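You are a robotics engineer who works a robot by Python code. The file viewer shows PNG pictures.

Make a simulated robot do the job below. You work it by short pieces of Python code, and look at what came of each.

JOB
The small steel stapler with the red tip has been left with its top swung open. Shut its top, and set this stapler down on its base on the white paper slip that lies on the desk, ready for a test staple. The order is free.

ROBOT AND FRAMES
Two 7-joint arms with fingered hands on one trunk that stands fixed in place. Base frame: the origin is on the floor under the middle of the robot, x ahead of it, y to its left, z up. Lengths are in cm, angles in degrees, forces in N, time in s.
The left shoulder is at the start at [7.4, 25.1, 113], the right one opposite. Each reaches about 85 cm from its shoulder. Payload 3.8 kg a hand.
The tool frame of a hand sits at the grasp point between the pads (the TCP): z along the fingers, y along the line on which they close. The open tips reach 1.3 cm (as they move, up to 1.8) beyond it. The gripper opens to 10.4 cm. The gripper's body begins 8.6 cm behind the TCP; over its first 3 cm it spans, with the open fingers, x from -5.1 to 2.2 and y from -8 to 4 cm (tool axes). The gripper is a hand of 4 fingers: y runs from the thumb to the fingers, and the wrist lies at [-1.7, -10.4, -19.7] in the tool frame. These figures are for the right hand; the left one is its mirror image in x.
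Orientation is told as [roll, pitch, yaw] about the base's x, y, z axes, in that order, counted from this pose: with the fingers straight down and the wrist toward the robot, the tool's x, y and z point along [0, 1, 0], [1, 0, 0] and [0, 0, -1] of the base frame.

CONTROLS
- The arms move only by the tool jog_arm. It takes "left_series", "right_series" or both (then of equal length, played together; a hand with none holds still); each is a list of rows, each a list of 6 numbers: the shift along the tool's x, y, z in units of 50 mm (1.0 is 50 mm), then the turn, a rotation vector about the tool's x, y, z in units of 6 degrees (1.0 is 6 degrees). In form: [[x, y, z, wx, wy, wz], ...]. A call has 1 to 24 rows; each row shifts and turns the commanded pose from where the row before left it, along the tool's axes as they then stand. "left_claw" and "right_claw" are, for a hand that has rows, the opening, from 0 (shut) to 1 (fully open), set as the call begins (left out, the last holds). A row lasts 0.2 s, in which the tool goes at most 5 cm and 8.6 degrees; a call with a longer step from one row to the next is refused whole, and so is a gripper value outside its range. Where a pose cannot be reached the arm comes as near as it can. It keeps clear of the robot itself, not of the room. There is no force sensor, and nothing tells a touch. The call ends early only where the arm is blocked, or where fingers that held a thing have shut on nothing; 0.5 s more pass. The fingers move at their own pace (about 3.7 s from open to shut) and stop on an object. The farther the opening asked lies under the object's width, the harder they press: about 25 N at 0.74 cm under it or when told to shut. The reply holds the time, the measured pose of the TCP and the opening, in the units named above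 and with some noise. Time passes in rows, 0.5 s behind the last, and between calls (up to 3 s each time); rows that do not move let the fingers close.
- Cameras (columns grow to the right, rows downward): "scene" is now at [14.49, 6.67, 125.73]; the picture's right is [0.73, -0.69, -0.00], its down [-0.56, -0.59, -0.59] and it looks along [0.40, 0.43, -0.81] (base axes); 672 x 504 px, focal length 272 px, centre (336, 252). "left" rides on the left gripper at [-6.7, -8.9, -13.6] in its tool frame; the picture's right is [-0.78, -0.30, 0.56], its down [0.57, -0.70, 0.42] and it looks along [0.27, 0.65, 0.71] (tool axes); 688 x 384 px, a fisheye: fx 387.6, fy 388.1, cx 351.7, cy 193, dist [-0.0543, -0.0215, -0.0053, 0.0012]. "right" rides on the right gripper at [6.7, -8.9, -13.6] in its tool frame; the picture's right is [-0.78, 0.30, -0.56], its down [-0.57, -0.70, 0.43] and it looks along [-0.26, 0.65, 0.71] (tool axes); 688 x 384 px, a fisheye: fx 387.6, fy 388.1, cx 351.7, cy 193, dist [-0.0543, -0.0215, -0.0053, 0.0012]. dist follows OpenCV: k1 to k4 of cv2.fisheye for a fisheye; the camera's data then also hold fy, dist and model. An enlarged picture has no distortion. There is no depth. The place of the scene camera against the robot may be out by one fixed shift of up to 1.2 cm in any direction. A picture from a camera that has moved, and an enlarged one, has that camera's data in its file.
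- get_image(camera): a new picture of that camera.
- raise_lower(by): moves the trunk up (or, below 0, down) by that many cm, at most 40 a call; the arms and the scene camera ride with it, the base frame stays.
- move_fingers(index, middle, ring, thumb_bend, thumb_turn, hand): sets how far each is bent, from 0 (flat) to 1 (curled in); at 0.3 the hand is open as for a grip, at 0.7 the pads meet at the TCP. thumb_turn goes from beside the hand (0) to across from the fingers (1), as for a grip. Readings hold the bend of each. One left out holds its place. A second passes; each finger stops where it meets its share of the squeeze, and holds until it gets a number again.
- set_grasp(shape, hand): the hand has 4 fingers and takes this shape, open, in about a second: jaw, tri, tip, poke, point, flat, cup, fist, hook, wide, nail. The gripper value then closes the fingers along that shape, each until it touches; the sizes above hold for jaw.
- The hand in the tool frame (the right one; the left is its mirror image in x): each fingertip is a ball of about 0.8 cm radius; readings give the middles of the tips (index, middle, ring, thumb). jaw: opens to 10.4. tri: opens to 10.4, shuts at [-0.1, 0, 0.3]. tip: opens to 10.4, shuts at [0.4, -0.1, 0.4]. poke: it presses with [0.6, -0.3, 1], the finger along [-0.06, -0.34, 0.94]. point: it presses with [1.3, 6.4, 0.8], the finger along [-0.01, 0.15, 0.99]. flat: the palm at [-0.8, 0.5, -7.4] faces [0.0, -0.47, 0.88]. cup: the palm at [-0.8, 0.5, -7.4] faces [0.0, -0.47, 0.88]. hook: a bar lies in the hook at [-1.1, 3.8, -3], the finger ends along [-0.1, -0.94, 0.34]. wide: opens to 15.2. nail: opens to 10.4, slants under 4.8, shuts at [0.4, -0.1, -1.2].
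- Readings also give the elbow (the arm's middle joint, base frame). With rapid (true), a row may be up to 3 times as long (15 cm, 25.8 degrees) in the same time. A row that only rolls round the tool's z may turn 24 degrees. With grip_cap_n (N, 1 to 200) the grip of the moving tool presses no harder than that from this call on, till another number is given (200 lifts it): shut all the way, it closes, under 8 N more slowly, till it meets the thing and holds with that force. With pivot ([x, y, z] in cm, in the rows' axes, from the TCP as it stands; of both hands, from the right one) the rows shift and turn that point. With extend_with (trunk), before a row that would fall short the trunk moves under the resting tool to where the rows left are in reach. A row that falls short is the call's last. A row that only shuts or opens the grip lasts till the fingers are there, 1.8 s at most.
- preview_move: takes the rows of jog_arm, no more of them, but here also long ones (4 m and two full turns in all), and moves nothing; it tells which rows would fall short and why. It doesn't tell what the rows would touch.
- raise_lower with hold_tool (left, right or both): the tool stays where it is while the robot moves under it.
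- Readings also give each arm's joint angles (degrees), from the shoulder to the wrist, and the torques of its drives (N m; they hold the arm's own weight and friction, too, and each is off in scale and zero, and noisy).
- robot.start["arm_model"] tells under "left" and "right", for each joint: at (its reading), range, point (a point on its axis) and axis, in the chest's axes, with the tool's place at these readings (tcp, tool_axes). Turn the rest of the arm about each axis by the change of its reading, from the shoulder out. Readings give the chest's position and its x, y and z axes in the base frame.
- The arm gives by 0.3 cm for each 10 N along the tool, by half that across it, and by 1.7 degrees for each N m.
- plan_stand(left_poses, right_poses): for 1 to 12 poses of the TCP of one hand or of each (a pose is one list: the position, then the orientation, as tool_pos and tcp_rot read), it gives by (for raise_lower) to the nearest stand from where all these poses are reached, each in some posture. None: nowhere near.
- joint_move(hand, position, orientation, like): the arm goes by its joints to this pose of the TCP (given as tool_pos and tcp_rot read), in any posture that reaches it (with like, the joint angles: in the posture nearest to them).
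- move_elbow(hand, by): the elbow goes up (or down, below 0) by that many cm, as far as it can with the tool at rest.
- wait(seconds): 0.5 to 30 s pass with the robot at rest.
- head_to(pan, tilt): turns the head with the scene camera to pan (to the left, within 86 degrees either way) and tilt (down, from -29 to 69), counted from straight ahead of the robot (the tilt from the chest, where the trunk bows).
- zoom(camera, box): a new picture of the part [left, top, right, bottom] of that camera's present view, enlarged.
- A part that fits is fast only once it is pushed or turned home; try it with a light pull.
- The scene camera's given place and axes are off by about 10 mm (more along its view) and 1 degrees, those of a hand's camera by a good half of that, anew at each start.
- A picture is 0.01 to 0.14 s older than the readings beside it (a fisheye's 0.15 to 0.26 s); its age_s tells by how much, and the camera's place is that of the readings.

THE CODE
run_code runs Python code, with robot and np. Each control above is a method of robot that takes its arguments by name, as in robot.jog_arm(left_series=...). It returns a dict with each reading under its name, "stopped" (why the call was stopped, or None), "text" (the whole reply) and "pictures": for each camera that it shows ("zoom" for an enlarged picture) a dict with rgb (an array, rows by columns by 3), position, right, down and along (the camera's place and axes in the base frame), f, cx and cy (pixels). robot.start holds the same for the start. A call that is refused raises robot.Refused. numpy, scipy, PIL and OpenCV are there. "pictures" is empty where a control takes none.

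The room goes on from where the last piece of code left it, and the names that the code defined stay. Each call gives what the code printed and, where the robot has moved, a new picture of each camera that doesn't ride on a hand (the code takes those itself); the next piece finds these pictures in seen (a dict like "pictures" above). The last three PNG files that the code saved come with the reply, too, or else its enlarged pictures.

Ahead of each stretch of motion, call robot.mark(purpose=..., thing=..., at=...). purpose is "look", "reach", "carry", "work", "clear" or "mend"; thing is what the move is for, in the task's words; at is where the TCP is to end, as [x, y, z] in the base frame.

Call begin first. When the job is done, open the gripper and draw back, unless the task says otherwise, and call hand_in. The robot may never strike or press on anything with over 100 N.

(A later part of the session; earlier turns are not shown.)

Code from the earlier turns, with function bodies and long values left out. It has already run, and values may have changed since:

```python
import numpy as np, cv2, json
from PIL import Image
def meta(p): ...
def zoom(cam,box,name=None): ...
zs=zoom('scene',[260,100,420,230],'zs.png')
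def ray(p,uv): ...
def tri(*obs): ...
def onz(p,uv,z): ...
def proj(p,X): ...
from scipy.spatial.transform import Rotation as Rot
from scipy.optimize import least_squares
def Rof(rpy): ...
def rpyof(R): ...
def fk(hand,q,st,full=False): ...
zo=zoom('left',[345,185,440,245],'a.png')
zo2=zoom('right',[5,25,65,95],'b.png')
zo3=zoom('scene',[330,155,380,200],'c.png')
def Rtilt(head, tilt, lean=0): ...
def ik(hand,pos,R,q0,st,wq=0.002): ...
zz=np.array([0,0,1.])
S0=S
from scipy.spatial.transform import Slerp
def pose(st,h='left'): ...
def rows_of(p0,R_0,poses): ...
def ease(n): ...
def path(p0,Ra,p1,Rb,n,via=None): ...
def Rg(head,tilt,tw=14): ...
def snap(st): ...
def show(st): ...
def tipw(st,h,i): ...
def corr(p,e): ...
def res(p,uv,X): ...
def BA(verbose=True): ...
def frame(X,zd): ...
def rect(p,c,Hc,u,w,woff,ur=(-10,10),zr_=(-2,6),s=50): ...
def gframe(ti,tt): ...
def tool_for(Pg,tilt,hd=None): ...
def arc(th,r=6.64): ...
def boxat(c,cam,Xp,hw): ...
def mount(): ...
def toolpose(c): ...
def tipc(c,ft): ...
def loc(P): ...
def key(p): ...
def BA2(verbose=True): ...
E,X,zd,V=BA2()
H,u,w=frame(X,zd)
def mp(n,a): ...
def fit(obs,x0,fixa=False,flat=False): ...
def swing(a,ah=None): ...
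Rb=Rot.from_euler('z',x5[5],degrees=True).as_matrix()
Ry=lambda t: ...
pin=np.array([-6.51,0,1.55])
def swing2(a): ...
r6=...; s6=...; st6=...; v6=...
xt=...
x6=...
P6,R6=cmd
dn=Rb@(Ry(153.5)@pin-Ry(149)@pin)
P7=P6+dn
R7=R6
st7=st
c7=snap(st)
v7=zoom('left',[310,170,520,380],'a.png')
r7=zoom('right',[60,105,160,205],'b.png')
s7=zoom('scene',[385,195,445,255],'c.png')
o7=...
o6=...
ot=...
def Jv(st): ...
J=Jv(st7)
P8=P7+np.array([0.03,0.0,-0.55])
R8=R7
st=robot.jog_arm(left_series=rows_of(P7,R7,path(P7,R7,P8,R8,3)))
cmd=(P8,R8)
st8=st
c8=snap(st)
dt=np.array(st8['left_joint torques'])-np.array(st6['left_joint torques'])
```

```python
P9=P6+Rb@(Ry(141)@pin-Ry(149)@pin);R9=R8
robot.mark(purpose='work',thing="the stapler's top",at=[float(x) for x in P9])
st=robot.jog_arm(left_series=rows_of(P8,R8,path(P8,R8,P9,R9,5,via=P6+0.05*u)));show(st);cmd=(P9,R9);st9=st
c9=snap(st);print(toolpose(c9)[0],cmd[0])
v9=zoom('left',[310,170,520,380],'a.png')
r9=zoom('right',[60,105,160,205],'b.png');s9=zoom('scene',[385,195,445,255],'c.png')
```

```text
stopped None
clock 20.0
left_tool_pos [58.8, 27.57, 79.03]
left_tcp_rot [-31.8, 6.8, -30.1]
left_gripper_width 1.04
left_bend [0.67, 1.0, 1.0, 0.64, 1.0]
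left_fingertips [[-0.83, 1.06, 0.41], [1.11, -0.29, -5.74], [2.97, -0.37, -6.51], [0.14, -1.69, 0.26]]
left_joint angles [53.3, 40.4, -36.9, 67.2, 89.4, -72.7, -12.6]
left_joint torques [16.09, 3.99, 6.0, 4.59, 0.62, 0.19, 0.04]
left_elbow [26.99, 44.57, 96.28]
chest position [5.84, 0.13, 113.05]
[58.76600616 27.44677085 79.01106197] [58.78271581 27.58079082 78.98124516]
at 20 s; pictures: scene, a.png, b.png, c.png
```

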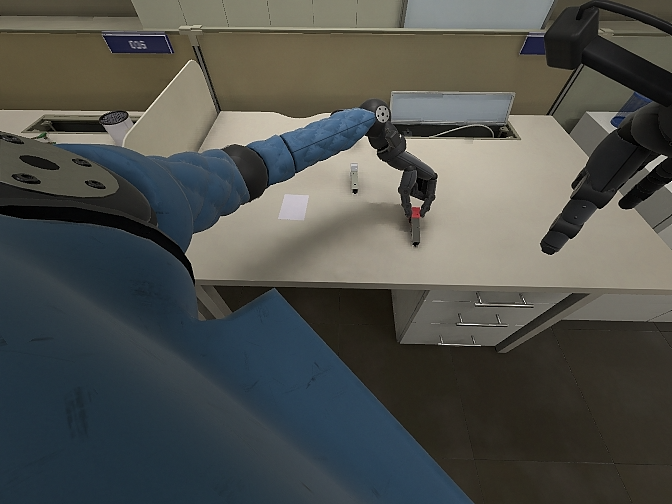

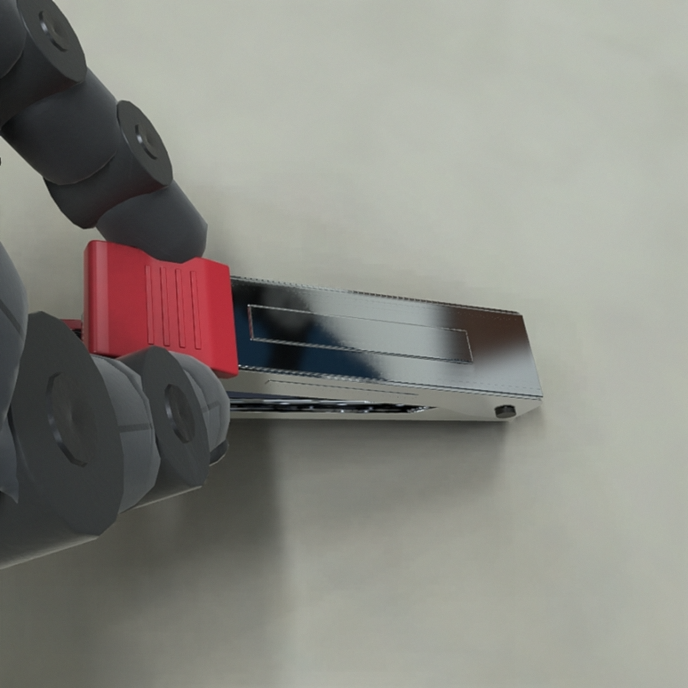

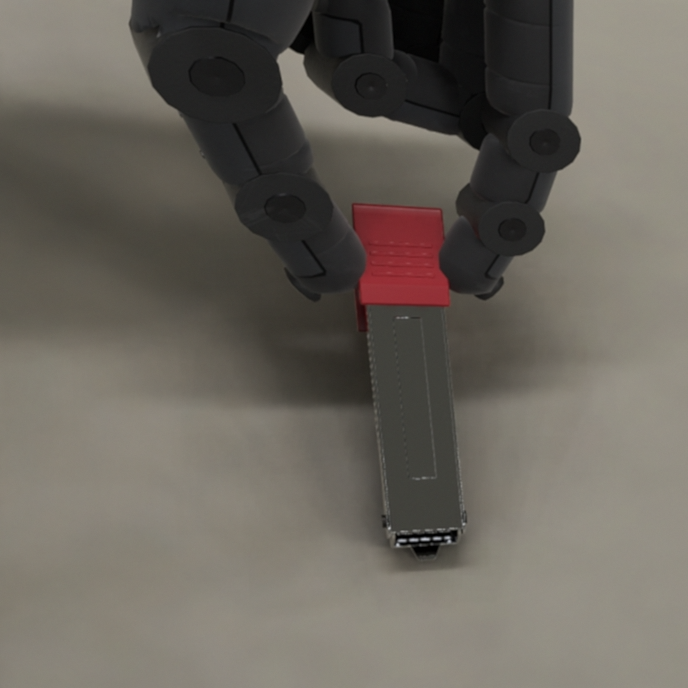

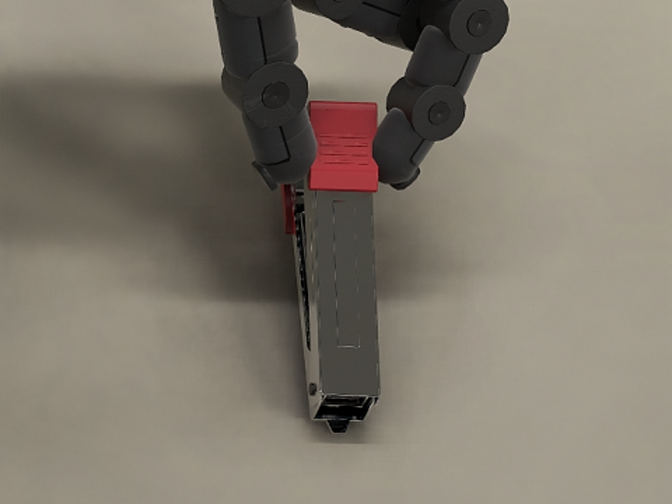

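```python
o9=[('l',v9,dict(hingeL=(505,411),capTipR=(106,242),capRearR=(228,267),capRearL=(237,373))),
('r',r9,dict(capTipL=(354,212),capTipR=(442,216),capRearL=(361,302),capRearR=(449,304),hingeL=(383,520),hingeR=(466,517),baseRearL=(359,330))),
('s',s9,dict(capTipL=(310,107),capTipR=(376,109),capRearL=(311,187),capRearR=(376,189),hingeL=(313,388),baseRearL=(287,232)))]
x9,V9=fit(o9,np.r_[x6[:3],0,-8,45,149])
pt9,Rt9=toolpose(corr(v9,V9[key(v9)]));Rs9=Rot.from_euler('xyz',x9[3:6],degrees=True).as_matrix()
print(pt9,[ (Rs9.T@(pt9+Rt9@np.array(st['left_fingertips'][i])-x9[:3])).round(2) for i in (0,3)])
Image.fromarray(np.vstack([rect(corr(v9,V9[key(v9)]),'l',x9[:3],Rb[:,0],Rb[:,1],.8,ur=(-2,10),zr_=(-1,4),s=70),rect(s9,'s',x9[:3],Rb[:,0],Rb[:,1],.8,ur=(-2,10),zr_=(-1,4),s=70)])).save('a.png')
sp=zoom('scene',[268,182,320,234],'b.png')
zsc=corr(corr(zs,V[key(zs)]),E['s'])
PC=np.array([onz(zsc,uv,75.05) for uv in [(124,365),(217,370),(199,467),(98,461)]]);print(PC,PC.mean(0));d=(PC[0]+PC[1]-PC[2]-PC[3])/2;print(np.linalg.norm(d),np.degrees(np.arctan2(d[1],d[0])),np.linalg.norm(PC[0]-PC[1]))
```

```text
fit [ 54.    23.11  75.86  -0.26  -9.96  43.56 151.42] rms 1.33
[58.85734912 27.60023629 79.02343919] [array([ 6.48, -1.38,  2.03]), array([6.55, 1.54, 1.97])]
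[[42.76 57.75 75.05]
 [47.09 52.88 75.05]
 [40.33 46.68 75.05]
 [35.98 51.59 75.05]] [41.54  52.225 75.05 ]
9.166531514155174 42.39141701435869 6.516578857038409
at 20 s; pictures: a.png, b.png
```

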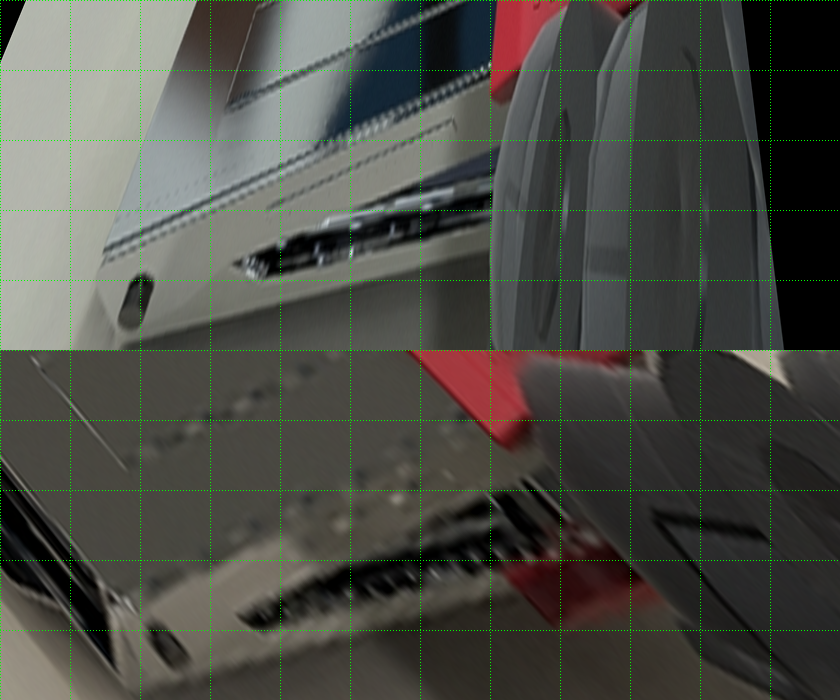

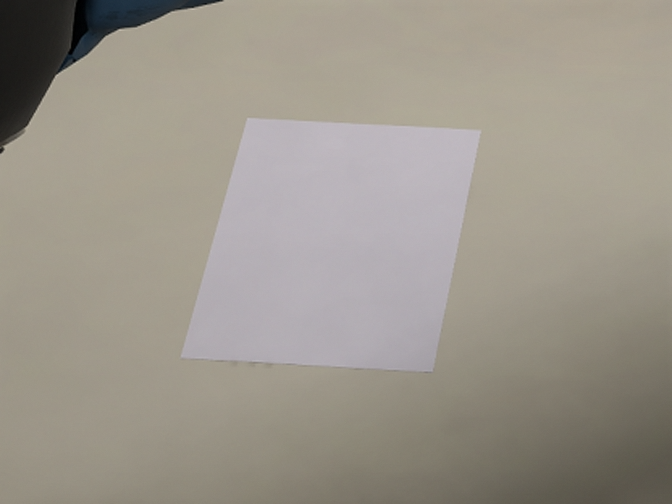

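```python
Rb9=Rot.from_euler('z',x9[5],degrees=True).as_matrix()
pv_=np.array([6.5,0,2.0]);heel=np.array([-.6,0,-.82])
dn=Rb9@((pv_-heel)-Ry(-8.3)@(pv_-heel));print(dn)
P10=P9+dn
robot.mark(purpose='work',thing="the stapler's top",at=[float(x) for x in P10])
st=robot.jog_arm(left_series=rows_of(P9,R9,path(P9,R9,P10,R9,4)));print(st['left_tool_pos'],st['left_joint torques'],st['stopped'])
Hs=np.array([54.02,23.15,75.88]);hd=43.8
Rs_=Rot.from_euler('z',hd,degrees=True).as_matrix()
RG=Rtilt(hd,-9);PG=Hs+Rs_@np.array([3.7,0,0.9])-RG@np.array([.1,-.1,.38])
P11=PG+np.array([0,0,4.5])
robot.mark(purpose='reach',thing="the stapler with the red tip",at=[float(x) for x in PG])
rows=[[0]*6]*3+rows_of(P10,R9,path(P10,R9,P11,RG,8,via=P10+[0,0,3]))
st=robot.jog_arm(left_series=rows,left_claw=0.6);show(st);cmd=(P11,RG);st11=st
c11=snap(st);print(toolpose(c11)[0],cmd[0])
v11=zoom('left',[300,150,530,380],'a.png')
r11=zoom('right',[60,105,160,205],'b.png');s11=zoom('scene',[385,195,445,255],'c.png')
```

```text
[ 0.34891109  0.33174762 -0.99539175]
[59.15, 27.75, 78.21] [16.6, 3.71, 5.56, 4.61, 0.58, 0.26, 0.05] None
stopped None
clock 25.0
left_tool_pos [56.69, 25.57, 81.79]
left_tcp_rot [9.2, -0.3, -46.2]
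left_gripper_width 6.44
left_bend [0.47, 0.93, 0.95, 0.44, 1.0]
left_fingertips [[-0.97, 3.67, 0.42], [1.09, -0.39, -4.71], [3.07, -0.74, -5.37], [0.02, -3.98, 0.27]]
left_joint angles [49.3, 50.8, -44.7, 104.8, 59.1, -61.9, -9.0]
left_joint torques [13.21, 3.44, 7.11, 3.47, 0.06, 0.45, 0.13]
left_elbow [23.43, 48.69, 97.51]
chest position [5.86, 0.04, 113.14]
[56.5834114  25.499645   81.78894943] [56.64553464 25.52924703 81.63967812]
at 25 s; pictures: scene, a.png, b.png, c.png
```

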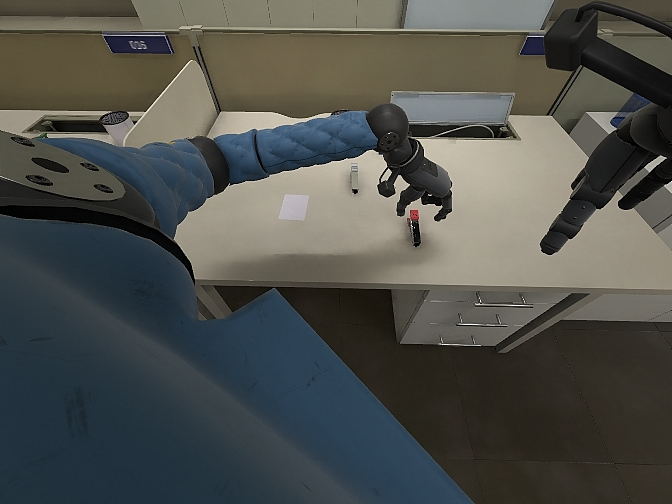

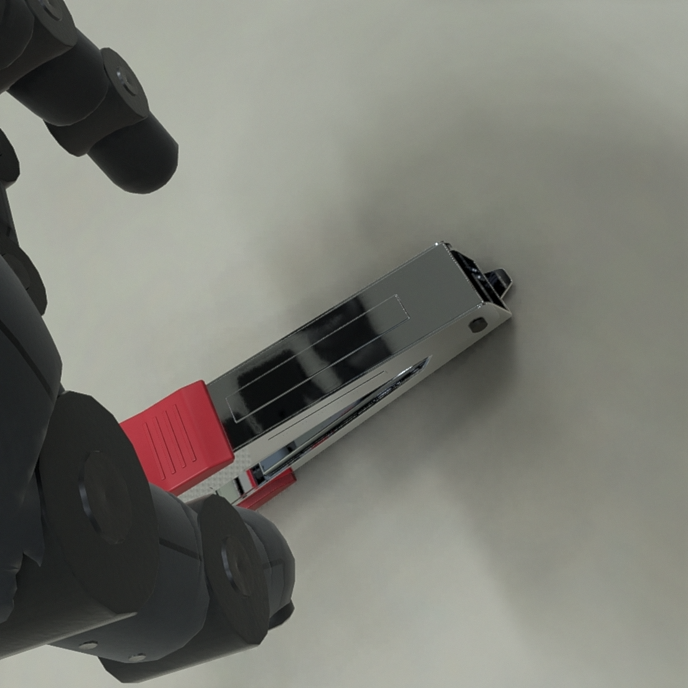

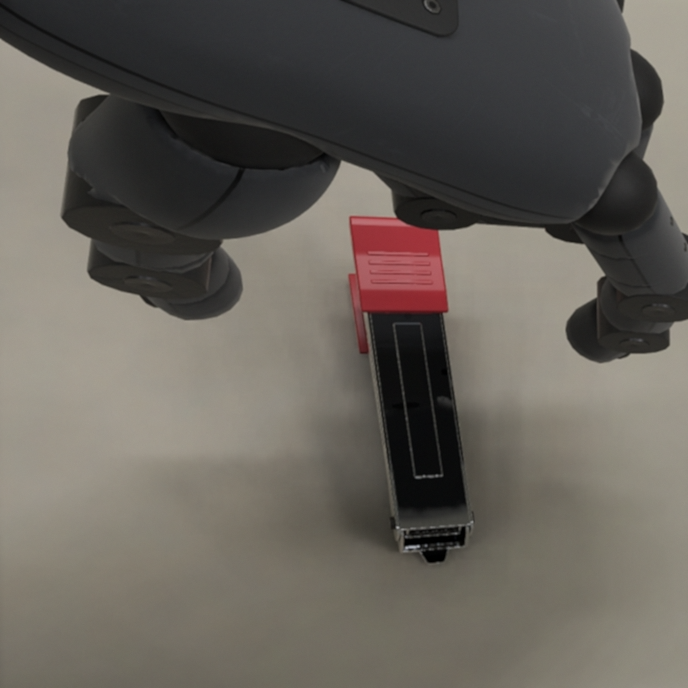

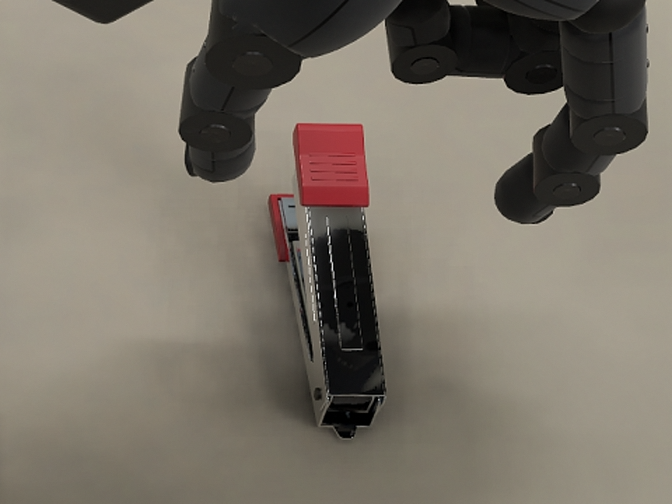

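```python
o11=[('l',v11,dict(hingeL=(477,325),capRearR=(203,382),capRearL=(232,457),baseRearL=(297,481),baseEndL=(512,316))),
('r',r11,dict(capTipL=(350,224),capRearL=(363,310),capRearR=(447,310),hingeL=(391,522),hingeR=(473,517),baseRearL=(360,352),baseFL=(348,275))),
('s',s11,dict(capTipL=(298,129),capTipR=(362,129),capRearL=(304,204),capRearR=(369,204),hingeL=(318,394),baseRearL=(279,261),baseFL=(267,200)))]
x11,V11=fit(o11,np.r_[Hs,0,0,45,150],flat=True)
pt11,Rt11=toolpose(corr(v11,V11[key(v11)]));print(pt11,rpyof(Rt11),P11)
# fingertips against the fixed cameras
for c,p,uv,i in [('r',r11,(210,287),3),('r',r11,(598,330),0),('s',s11,(226,153),3),('s',s11,(523,196),0),('l',v11,(137,152),0)]:
    print(c,i,res(corr(corr(p,V11[key(p)]),E[c]),uv,pt11+Rt11@np.array(st['left_fingertips'][i])).round(2))
Hs=x11[:3];hd=x11[5];Rs_=Rot.from_euler('z',hd,degrees=True).as_matrix()
Image.fromarray(rect(corr(v11,V11[key(v11)]),'l',Hs,Rs_[:,0],Rs_[:,1],.8,ur=(-2,10),zr_=(-1,4),s=80)).save('a.png')
RG2=Rtilt(hd,-9);PG=Hs+Rs_@np.array([3.7,0,0.9])-RG2@np.array([.1,-.1,.38])
Rp=Rot.from_euler('z',42.3,degrees=True).as_matrix();pc=PC.mean(0)
RP=Rtilt(42.3,-9);Hp=pc-Rp@np.array([3.55,0,0])+[0,0,.83];PP=Hp+Rp@np.array([3.7,0,.9])-RP@np.array([.1,-.1,.38])
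def bez(p0,Ra,c1,c2,p1,Rb_,n):
    sl=Slerp([0,1],Rot.from_matrix([Ra,Rb_]))
    return [((1-s)**3*p0+3*s*(1-s)**2*c1+3*s*s*(1-s)*c2+s**3*p1,sl(min(s,1)).as_matrix()) for s in ease(n)]
cp=bez(PG,RG2,PG+7*zz,PP+7*zz,PP,RP,16)
print(robot.preview_move(left_series=rows_of(P11,RG,[(PG,RG2)]+cp+[(PP+8*zz,RP)]))['text'])
q=np.array(st['left_joint angles'])
for P,R in cp[1::2]+[(PP+8*zz,RP)]:
    q,e=ik('left',P,R,q,st);_,_,J=fk('left',q,st,True)
    print(P.round(1),q.round(0),round(e,2),'elbow',J[3].round(0),'wrist',J[5].round(0),'cam',(P+R@np.array([-6.7,-8.9,-13.6])).round(1))
sc=corr(S0['pictures']['scene'],E['s']);print('divider foot',onz(sc,(220,112),75),onz(sc,(165,208),75))
```

```text
fit [ 5.4090e+01  2.3100e+01  7.5890e+01  1.0000e-02 -1.0000e-02  4.5250e+01
  1.4912e+02] rms 1.11
[56.5894672  25.46178517 81.75828387] [  9.2335776   -0.39351444 -46.09294261] [56.64553464 25.52924703 81.63967812]
r 3 [-0.08 -0.11]
r 0 [0.17 0.04]
s 3 [ 0.09 -0.02]
s 0 [ 0.12 -0.06]
l 0 [0.02 0.11]
every row is in reach
left fingertips at the last pose, as now bent (base frame): [[43.4, 48.7, 84.7], [41.6, 52.5, 90.0], [42.7, 54.0, 91.1], [38.9, 55.1, 85.0]]
[56.4 25.9 78.5] [ 46.  50. -46. 102.  57. -58. -10.] 0.0 elbow [23. 48. 97.] wrist [48. 32. 98.] cam [44.  26.  90.9]
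[55.2 28.  80.4] [ 46.  55. -44. 105.  61. -58. -11.] 0.0 elbow [21. 50. 98.] wrist [ 47.  34. 100.] cam [42.8 28.2 92.8]
[52.7 32.6 81.8] [ 42.  64. -41. 108.  69. -55. -15.] 0.0 elbow [ 18.  53. 101.] wrist [ 44.  39. 102.] cam [40.2 32.8 94.2]
[49.1 38.8 82.4] [ 35.  78. -39. 109.  83. -45. -25.] 0.0 elbow [ 13.  56. 107.] wrist [ 41.  45. 102.] cam [36.7 39.2 94.8]
[45.6 45.1 81.8] [ 31.  91. -45. 107. 104. -34. -45.] 0.0 elbow [ 10.  57. 112.] wrist [ 37.  52. 102.] cam [33.1 45.6 94.2]
[43.  49.7 80.4] [ 32.  96. -53. 102. 123. -30. -66.] 0.0 elbow [  9.  57. 115.] wrist [ 35.  56. 100.] cam [30.5 50.2 92.7]
[41.8 51.8 78.5] [ 33.  96. -57.  98. 132. -30. -78.] 0.0 elbow [  9.  57. 114.] wrist [34. 58. 98.] cam [29.4 52.4 90.9]
[41.6 52.1 77.1] [ 32.  95. -59.  96. 134. -29. -81.] 0.0 elbow [  9.  57. 114.] wrist [34. 59. 97.] cam [29.1 52.8 89.5]
[41.6 52.1 85.1] [ 34. 103. -53. 102. 134. -35. -74.] 0.0 elbow [  7.  57. 118.] wrist [ 34.  59. 105.] cam [29.1 52.8 97.5]
divider foot [ 52.69 110.32  75.  ] [17.09 75.08 75.  ]
at 25 s; pictures: scene, a.png
```

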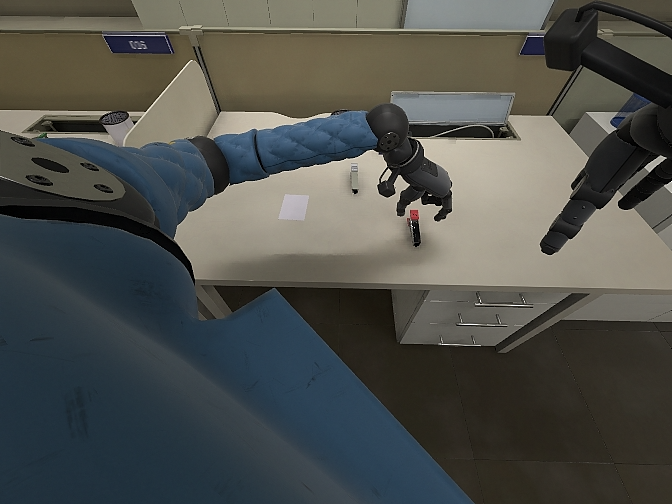

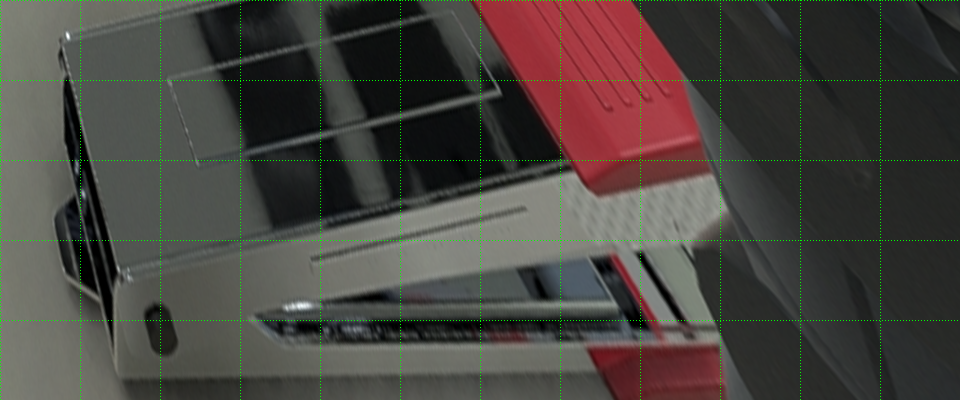

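```python
PG=Hs+Rs_@np.array([3.65,0,1.0])-RG2@np.array([.1,-.12,.38])+np.array([.04,.05,-.1])
robot.mark(purpose='reach',thing="the stapler with the red tip",at=[float(x) for x in PG])
st=robot.set_grasp(shape='tri',hand='left');print(st['left_fingertips'],st['left_tool_pos'])
st=robot.jog_arm(left_series=rows_of(P11,RG,path(P11,RG,PG,RG2,9)),left_claw=0.32);show(st);cmd=(PG,RG2);st12=st
c12=snap(st);pt12,Rt12=toolpose(c12);print(pt12,cmd[0])
print([(Rs_.T@(pt12+Rt12@np.array(f)-Hs)).round(2) for f in st['left_fingertips']])
v12=zoom('left',[280,170,490,380],'a.png')
r12=zoom('right',[60,105,160,205],'b.png');s12=zoom('scene',[385,195,445,255],'c.png')
```

```text
[[-1.2, 5.74, 0.43], [1.09, 5.42, 0.35], [3.07, -0.74, -5.37], [0.0, -6.05, 0.07]] [56.69, 25.53, 81.77]
stopped None
clock 28.2
left_tool_pos [56.64, 25.44, 77.04]
left_tcp_rot [9.0, -0.2, -45.2]
left_gripper_width 3.44
left_bend [0.58, 0.57, 0.95, 0.56, 1.0]
left_fingertips [[-0.88, 2.41, 0.39], [1.08, 2.45, 0.45], [3.07, -0.74, -5.37], [-0.04, -2.55, 0.36]]
left_joint angles [45.4, 49.1, -46.0, 101.2, 55.8, -56.8, -9.7]
left_joint torques [12.85, 3.47, 6.93, 4.02, 0.13, 0.56, 0.03]
left_elbow [23.0, 48.1, 96.2]
chest position [5.87, 0.04, 113.14]
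[56.47260798 25.38954119 77.35028978] [56.6778992  25.54041851 77.14798727]
[array([ 2.47, -2.48,  0.95]), array([ 4.42, -2.53,  1.19]), array([5.52, 0.67, 7.24]), array([3.34, 2.47, 1.09])]
at 28 s; pictures: scene, a.png, b.png, c.png
```

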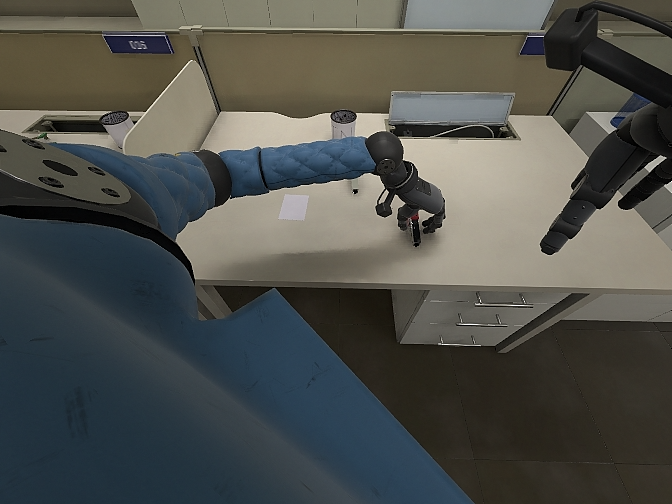

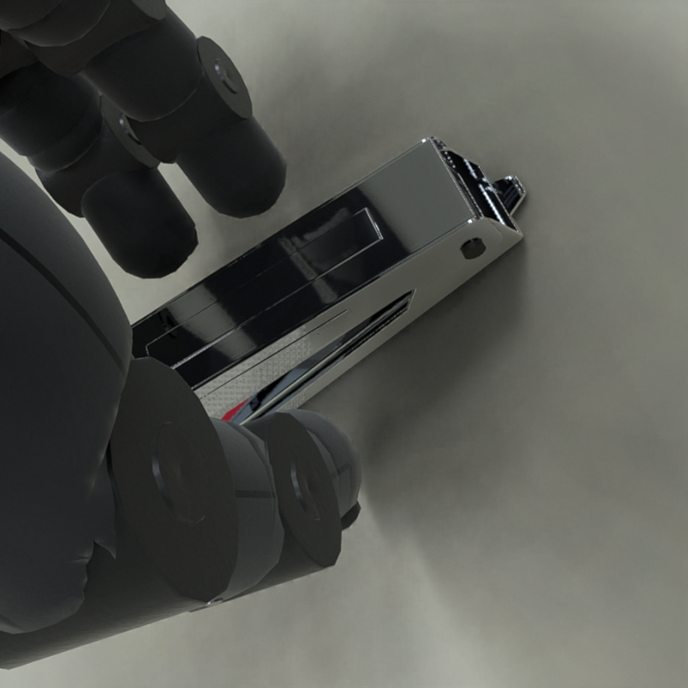

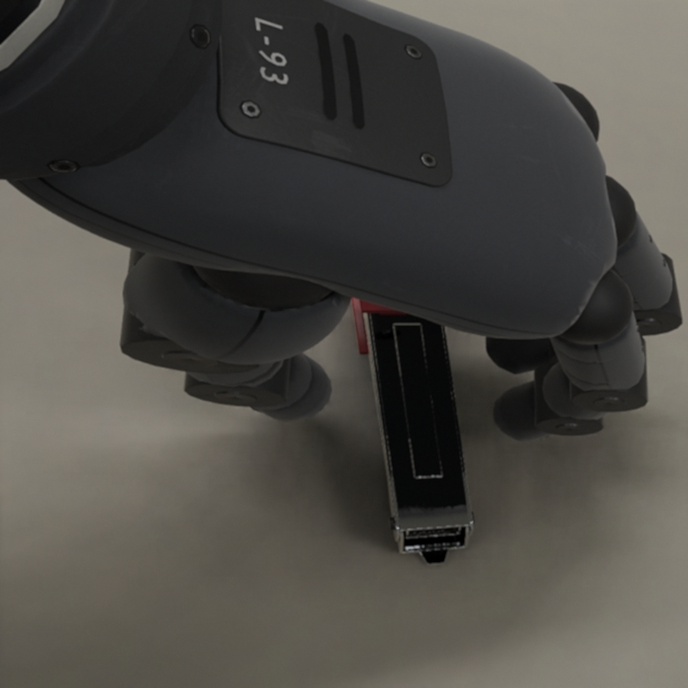

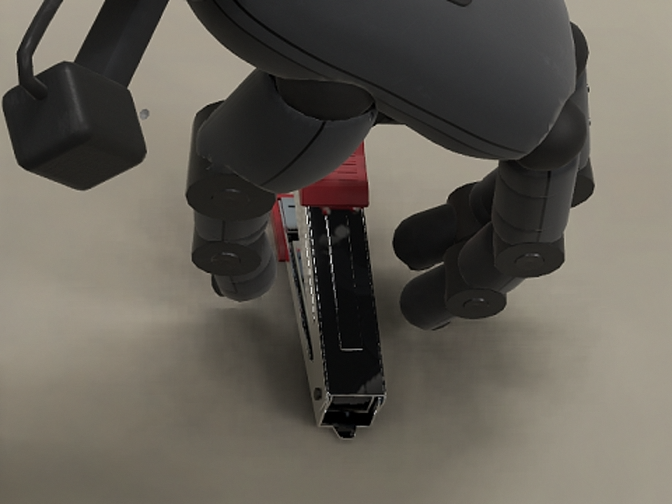

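```python
st=robot.jog_arm(left_series=[[0]*6],left_claw=0,grip_cap_n=12);show(st);st13=st
c13=snap(st);pt13,Rt13=toolpose(c13);print(pt13,cmd[0])
print([(Rs_.T@(pt13+Rt13@np.array(f)-Hs)).round(2) for f in st['left_fingertips']])
v13=zoom('left',[280,170,490,380],'a.png')
r13=zoom('right',[60,105,160,205],'b.png');s13=zoom('scene',[385,195,445,255],'c.png')
```

```text
stopped None
clock 30.1
left_tool_pos [56.65, 25.43, 77.07]
left_tcp_rot [9.0, -0.3, -45.2]
left_gripper_width 1.21
left_bend [0.67, 0.68, 0.99, 0.63, 1.0]
left_fingertips [[-0.75, 1.17, 0.43], [0.98, 1.18, 0.44], [2.93, -0.66, -6.0], [-0.04, -1.62, 0.17]]
left_joint angles [45.4, 49.1, -46.0, 101.2, 55.8, -56.8, -9.7]
left_joint torques [12.86, 3.89, 6.85, 4.33, 0.05, 0.47, 0.11]
left_elbow [23.0, 48.1, 96.2]
chest position [5.87, 0.03, 113.14]
[56.49103439 25.38628178 77.37761664] [56.6778992  25.54041851 77.14798727]
[array([ 2.63, -1.26,  0.95]), array([ 4.34, -1.28,  1.21]), array([5.29, 0.59, 7.87]), array([3.32, 1.53, 1.31])]
at 30 s; pictures: scene, a.png, b.png, c.png
```

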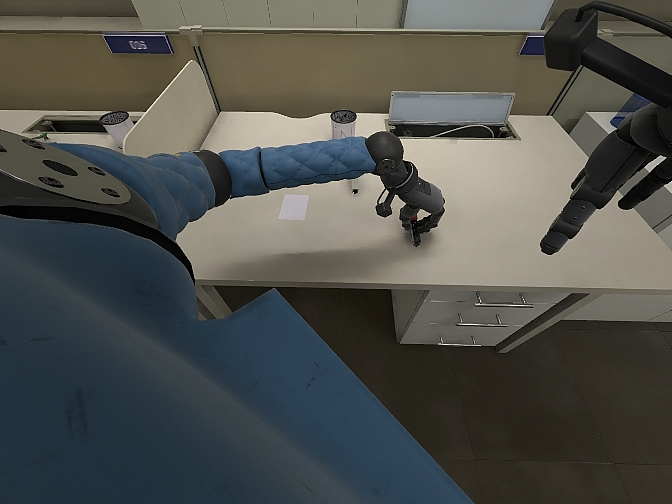

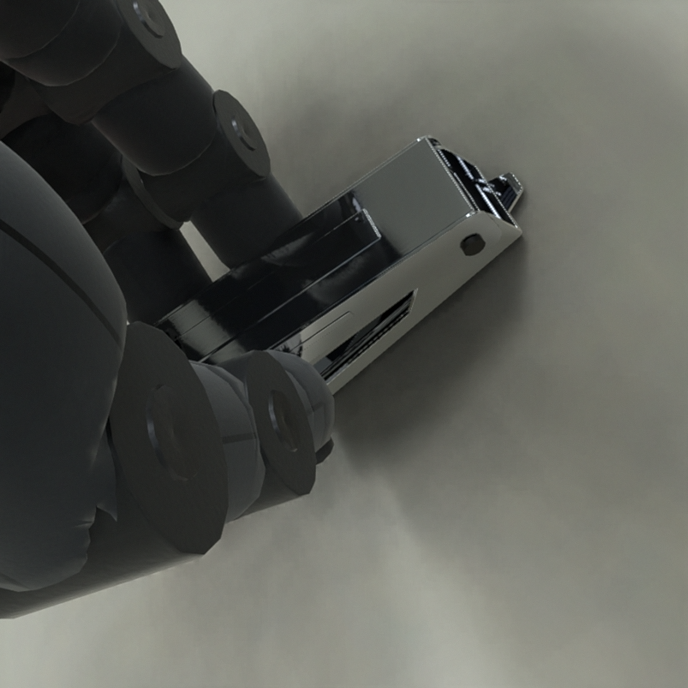

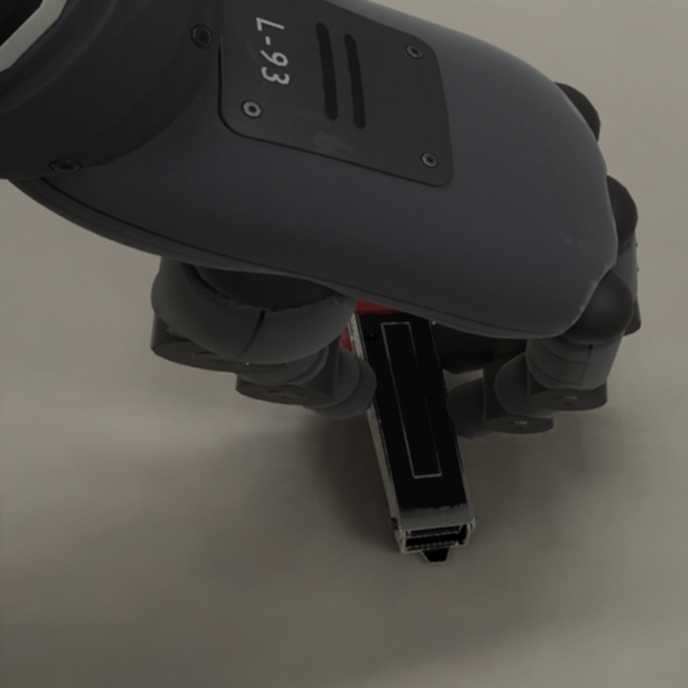

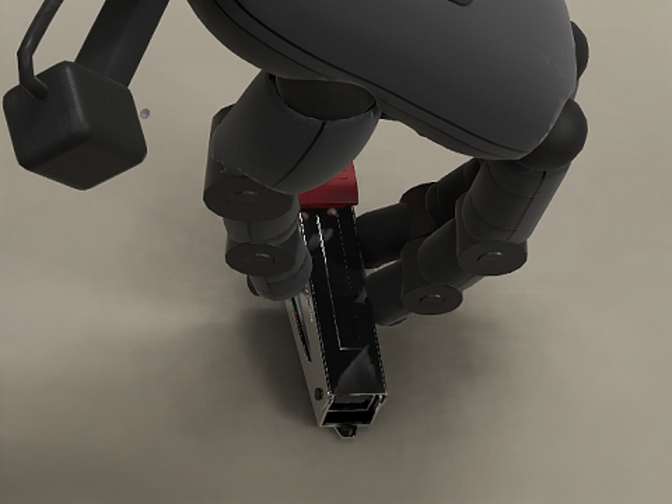

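```python
x13,V13=fit([('l',v13,dict(hingeL=(472,245),baseEndL=(523,234))),
('r',r13,dict(hingeL=(393,524),hingeR=(475,517))),
('s',s13,dict(capRearR=(357,203),hingeL=(319,394)))],np.r_[Hs,0,0,48,149.1],fixa=True,flat=True)
Rz=Rot.from_euler('z',42.3-x13[5],degrees=True).as_matrix()
Hp=pc-Rp@np.array([3.55,0,0]);Hp[2]=x13[2]
PP=Hp+Rz@(PG-x13[:3]);RP=Rz@RG2;P14=PP+1.2*zz
cp=bez(PG,RG2,PG+7*zz,PP+7*zz,P14,RP,18)
pv=robot.preview_move(left_series=rows_of(PG,RG2,cp));print(pv['text'],PP)
if 'fall short' not in pv['text']:
    robot.mark(purpose='carry',thing="the stapler with the red tip",at=[float(x) for x in PP])
    st=robot.jog_arm(left_series=rows_of(PG,RG2,cp));show(st);cmd=(P14,RP);st14=st
    c14=snap(st);print(toolpose(c14)[0],P14)
    v14=zoom('left',[280,170,490,380],'a.png')
    v14w=zoom('left',[250,100,530,380],'b.png');s14=zoom('scene',[262,175,326,239],'c.png')
```

```text
fit [ 5.409e+01  2.299e+01  7.589e+01  0.000e+00 -1.000e-02  4.888e+01
  1.491e+02] rms 0.41
every row is in reach
left fingertips at the last pose, as now bent (base frame): [[41.9, 50.6, 78.0], [43.3, 51.9, 78.3], [42.9, 53.8, 84.9], [40.8, 53.3, 78.3]] [41.77673323 52.07404316 77.14798727]
stopped None
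clock 34.1
left_tool_pos [41.81, 52.05, 78.32]
left_tcp_rot [8.9, 0.0, -51.1]
left_gripper_width 1.21
left_bend [0.67, 0.68, 1.0, 0.63, 1.0]
left_fingertips [[-0.75, 1.17, 0.43], [0.98, 1.18, 0.44], [2.99, -0.53, -6.35], [-0.04, -1.62, 0.17]]
left_joint angles [25.4, 96.2, -50.4, 97.2, 135.8, -31.8, -83.9]
left_joint torques [5.69, 10.95, 7.18, 0.43, 0.3, 0.12, 0.15]
left_elbow [8.68, 57.33, 114.67]
chest position [5.74, 0.24, 113.14]
[41.72825946 52.02152839 78.44078713] [41.77673323 52.07404316 78.34798727]
at 34 s; pictures: scene, a.png, b.png, c.png
```

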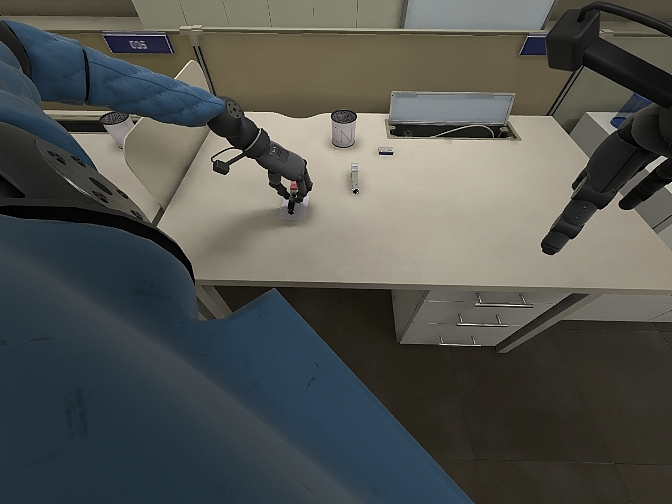

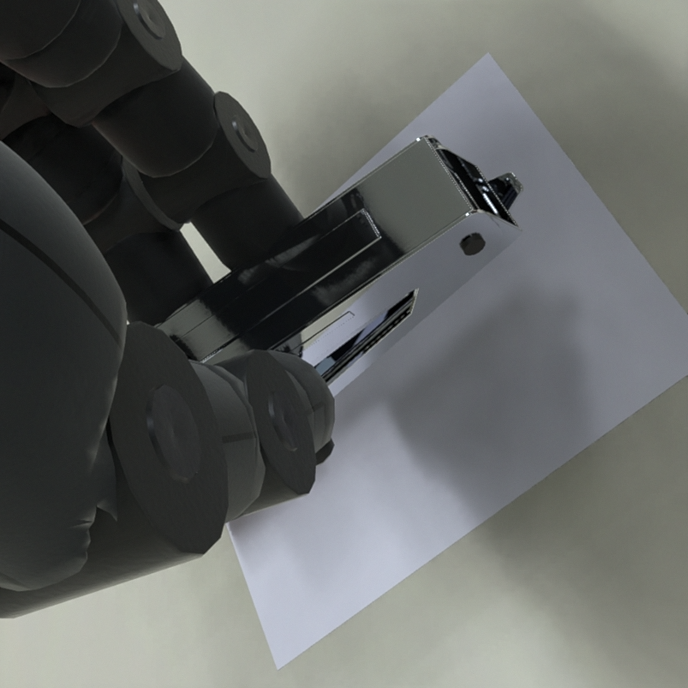

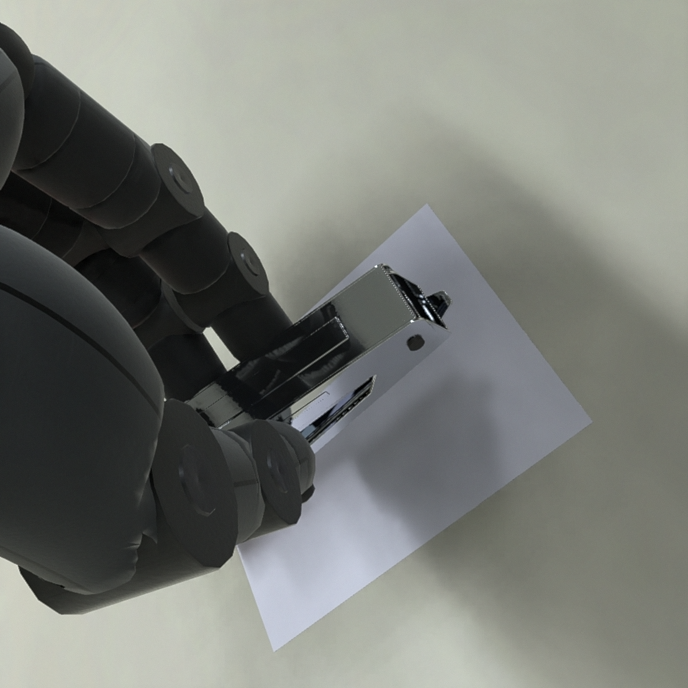

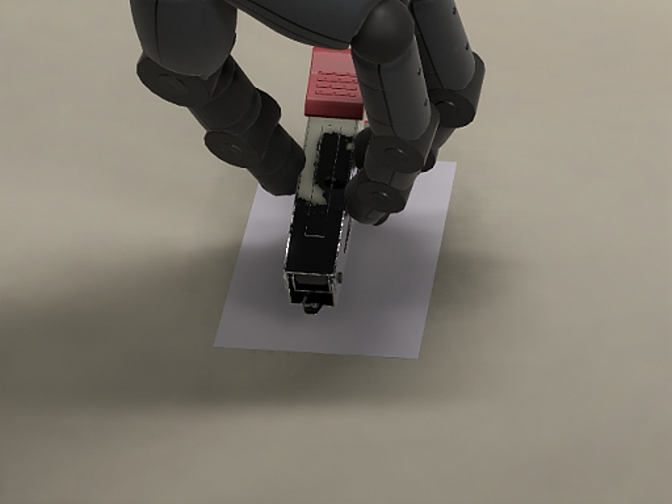

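```python
def cam_on_paper(c,p,d):
    def f(e):
        q=corr(corr(p,e),E[c]);return np.concatenate([e/np.array([.15,.15,.15,.15,.15,.15])]+[res(q,uv,PC[i])/.04 for i,uv in d.items()])
    s=least_squares(f,np.zeros(6));print(s.x.round(2),s.fun[6:].round(1));return s.x
el=cam_on_paper('l',v14w,{2:(427,204),3:(592,422),0:(273,652)});es=cam_on_paper('s',s14,{1:(457,162),2:(418,359),3:(214,347)})
ql=corr(corr(v14,el),E['l']);qs=corr(corr(s14,es),E['s'])
pt14,Rt14=toolpose(corr(v14,el));pt13,Rt13=toolpose(corr(v13,V13[key(v13)]))
H14=pt14+Rt14@Rt13.T@(x13[:3]-pt13);R14=Rt14@Rt13.T@Rot.from_euler('z',x13[5],degrees=True).as_matrix()
print('hinge in slip frame',(Rp.T@(H14-pc)).round(2),Rot.from_matrix(R14).as_euler('xyz',degrees=True).round(1))
for n,a,b in [('baseEndL',(521,230),(290,305)),('topRearL',(470,211),(285,271)),('topRearR',(419,138),(334,274)),('tongue',(518,180),(311,313))]:
    Xp,r_=tri((ql,a),(qs,b));print(n,(Rp.T@(Xp-pc)).round(2),r_)
for n in ['capRearL','capRearR','hingeR','baseEndL','baseEndR']: print(n,proj(qs,H14+R14@mp(n,149.3)).round())
```

```text
[-0.36  0.07 -0.2  -0.05 -0.12 -0.06] [-0.6 -1.4 -0.6  0.5  0.6  1.1]
[ 0.04 -0.01  0.01  0.03  0.   -0.04] [-0.8 -0.   1.   0.2 -0.  -0.2]
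hinge in slip frame [-3.14 -0.05  2.27] [ 0.3 -0.3 43.2]
baseEndL [-3.73  0.71  1.37] [0.12, 0.12]
topRearL [-3.65  0.69  2.75] [0.11, 0.11]
topRearR [-3.62 -0.83  2.73] [0.13, 0.13]
tongue [-4.12  0.01  1.4 ] [0.08, 0.08]
capRearL [304. 110.]
capRearR [362. 112.]
hingeR [343. 270.]
baseEndL [293. 298.]
baseEndR [340. 300.]
at 34 s; pictures: none, as the robot has not moved
```

```python
P15=P14+Rp@np.array([-.42,0.03,0])-1.45*zz
robot.mark(purpose='carry',thing="the stapler with the red tip",at=[float(x) for x in P15])
st=robot.jog_arm(left_series=rows_of(P14,RP,path(P14,RP,P15,RP,5,via=P15+0.9*zz)));show(st);cmd=(P15,RP);st15=st
c15=snap(st);print(toolpose(c15)[0],P15)
v15=zoom('left',[280,170,490,380],'a.png')
v15w=zoom('left',[250,100,530,380],'b.png');s15=zoom('scene',[262,175,326,239],'c.png')
```

```text
stopped None
clock 35.3
left_tool_pos [41.54, 51.75, 77.28]
left_tcp_rot [8.9, 0.0, -51.1]
left_gripper_width 1.22
left_bend [0.68, 0.68, 1.0, 0.63, 1.0]
left_fingertips [[-0.75, 1.17, 0.43], [1.12, 1.06, 0.32], [2.98, -0.44, -6.53], [-0.07, -1.63, 0.19]]
left_joint angles [24.9, 95.4, -51.3, 97.0, 136.2, -30.5, -85.2]
left_joint torques [5.11, 10.02, 5.81, 0.14, 0.31, 0.11, 0.01]
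left_elbow [8.66, 57.44, 114.19]
chest position [5.72, 0.22, 113.15]
[41.49932724 51.76981328 77.32322557] [41.44589779 51.81356684 76.89798727]
at 35 s; pictures: scene, a.png, b.png, c.png
```

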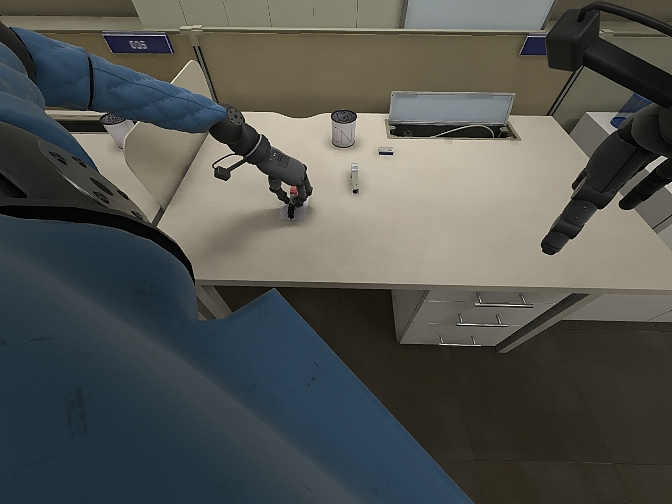

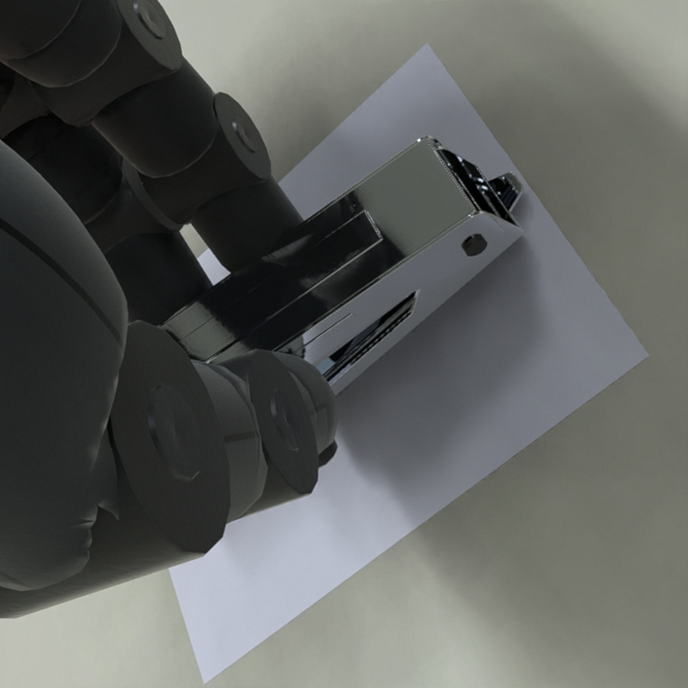

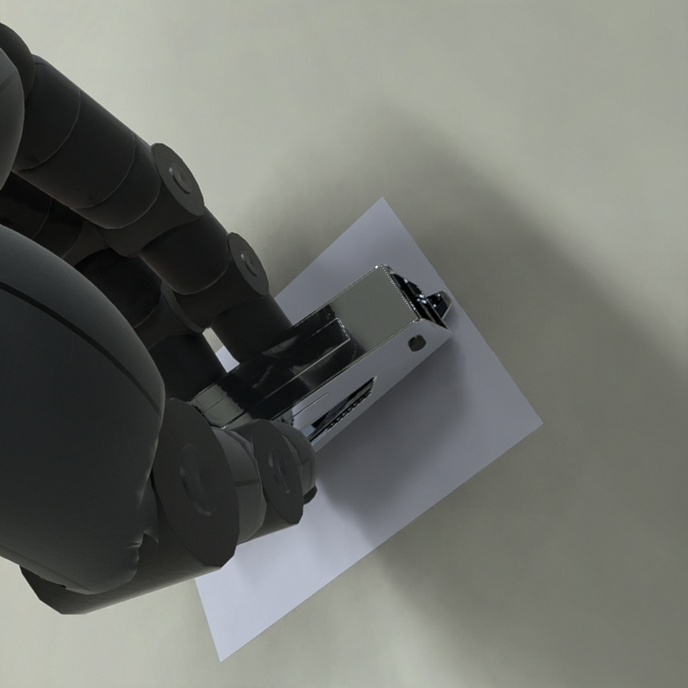

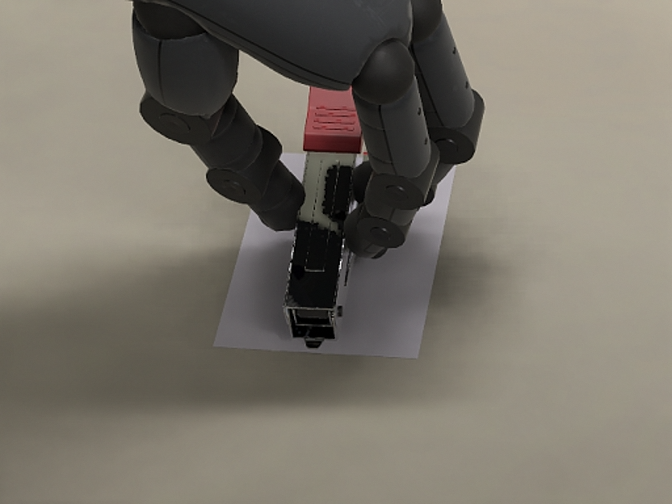

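```python
el=cam_on_paper('l',v15w,{2:(383,197),3:(543,423),0:(220,662)});es=cam_on_paper('s',s15,{2:(418,358),3:(214,346)})
ql=corr(corr(v15,el),E['l']);qs=corr(corr(s15,es),E['s']);hs=[]
for n,a,b in [('baseEndL',(523,232),(293,338)),('topRearL',(472,212),(286,307)),('topRearR',(420,138),(335,309)),('tongue',(519,180),(313,347))]:
    Xp,r_=tri((ql,a),(qs,b));print(n,(Rp.T@(Xp-pc)).round(2),r_);hs.append(Xp[2]-pc[2])
if hs[0]<0.3:
    P16=P15+np.array([-2,-3,13.])
    pp=path(P15,RP,P16,RP,8,via=P15+8*zz)
    pv=robot.preview_move(left_series=rows_of(P15,RP,pp));print(pv['text'])
    robot.mark(purpose='clear',thing="the stapler with the red tip",at=[float(x) for x in P16])
    st=robot.jog_arm(left_series=[[0]*6]*4+rows_of(P15,RP,pp),left_claw=0.8);show(st);cmd=(P16,RP)
    c16=snap(st);Image.fromarray(c16['rgb']).save('l.png')
    v16=zoom('left',[max(0,min(b,m)) for b,m in zip(boxat(c16,'l',pc+zz,95),[688,384,688,384])],'a.png');s16=zoom('scene',[262,175,326,239],'c.png')
```

```text
[-0.13  0.11 -0.19 -0.04 -0.04 -0.06] [-0.3 -1.2 -0.6  0.6  0.6  0.8]
[ 0.03 -0.   -0.02  0.    0.02  0.01] [ 0.5  0.1 -0.4 -0.1]
baseEndL [-4.15  0.77  0.15] [0.01, 0.01]
topRearL [-4.11  0.79  1.53] [0.04, 0.04]
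topRearR [-4.07 -0.76  1.52] [0.05, 0.05]
tongue [-4.56  0.07  0.19] [0.01, 0.01]
every row is in reach
left fingertips at the last pose, as now bent (base frame): [[39.6, 47.4, 89.5], [40.9, 48.7, 89.9], [40.7, 50.3, 97.0], [38.3, 50.1, 89.8]]
stopped None
clock 39.4
left_tool_pos [39.29, 48.66, 89.97]
left_tcp_rot [9.0, 0.1, -51.7]
left_gripper_width 8.49
left_bend [0.38, 0.38, 0.95, 0.37, 0.98]
left_fingertips [[-1.04, 4.88, 0.45], [1.1, 4.96, 0.35], [3.02, -0.62, -5.39], [-0.04, -5.02, 0.26]]
left_joint angles [31.9, 113.5, -48.7, 113.2, 139.9, -34.3, -75.2]
left_joint torques [3.83, 9.04, 6.57, -1.12, 0.33, 0.12, 0.1]
left_elbow [4.82, 55.59, 123.6]
chest position [5.71, 0.22, 113.14]
at 39 s; pictures: scene, l.png, a.png, c.png
```

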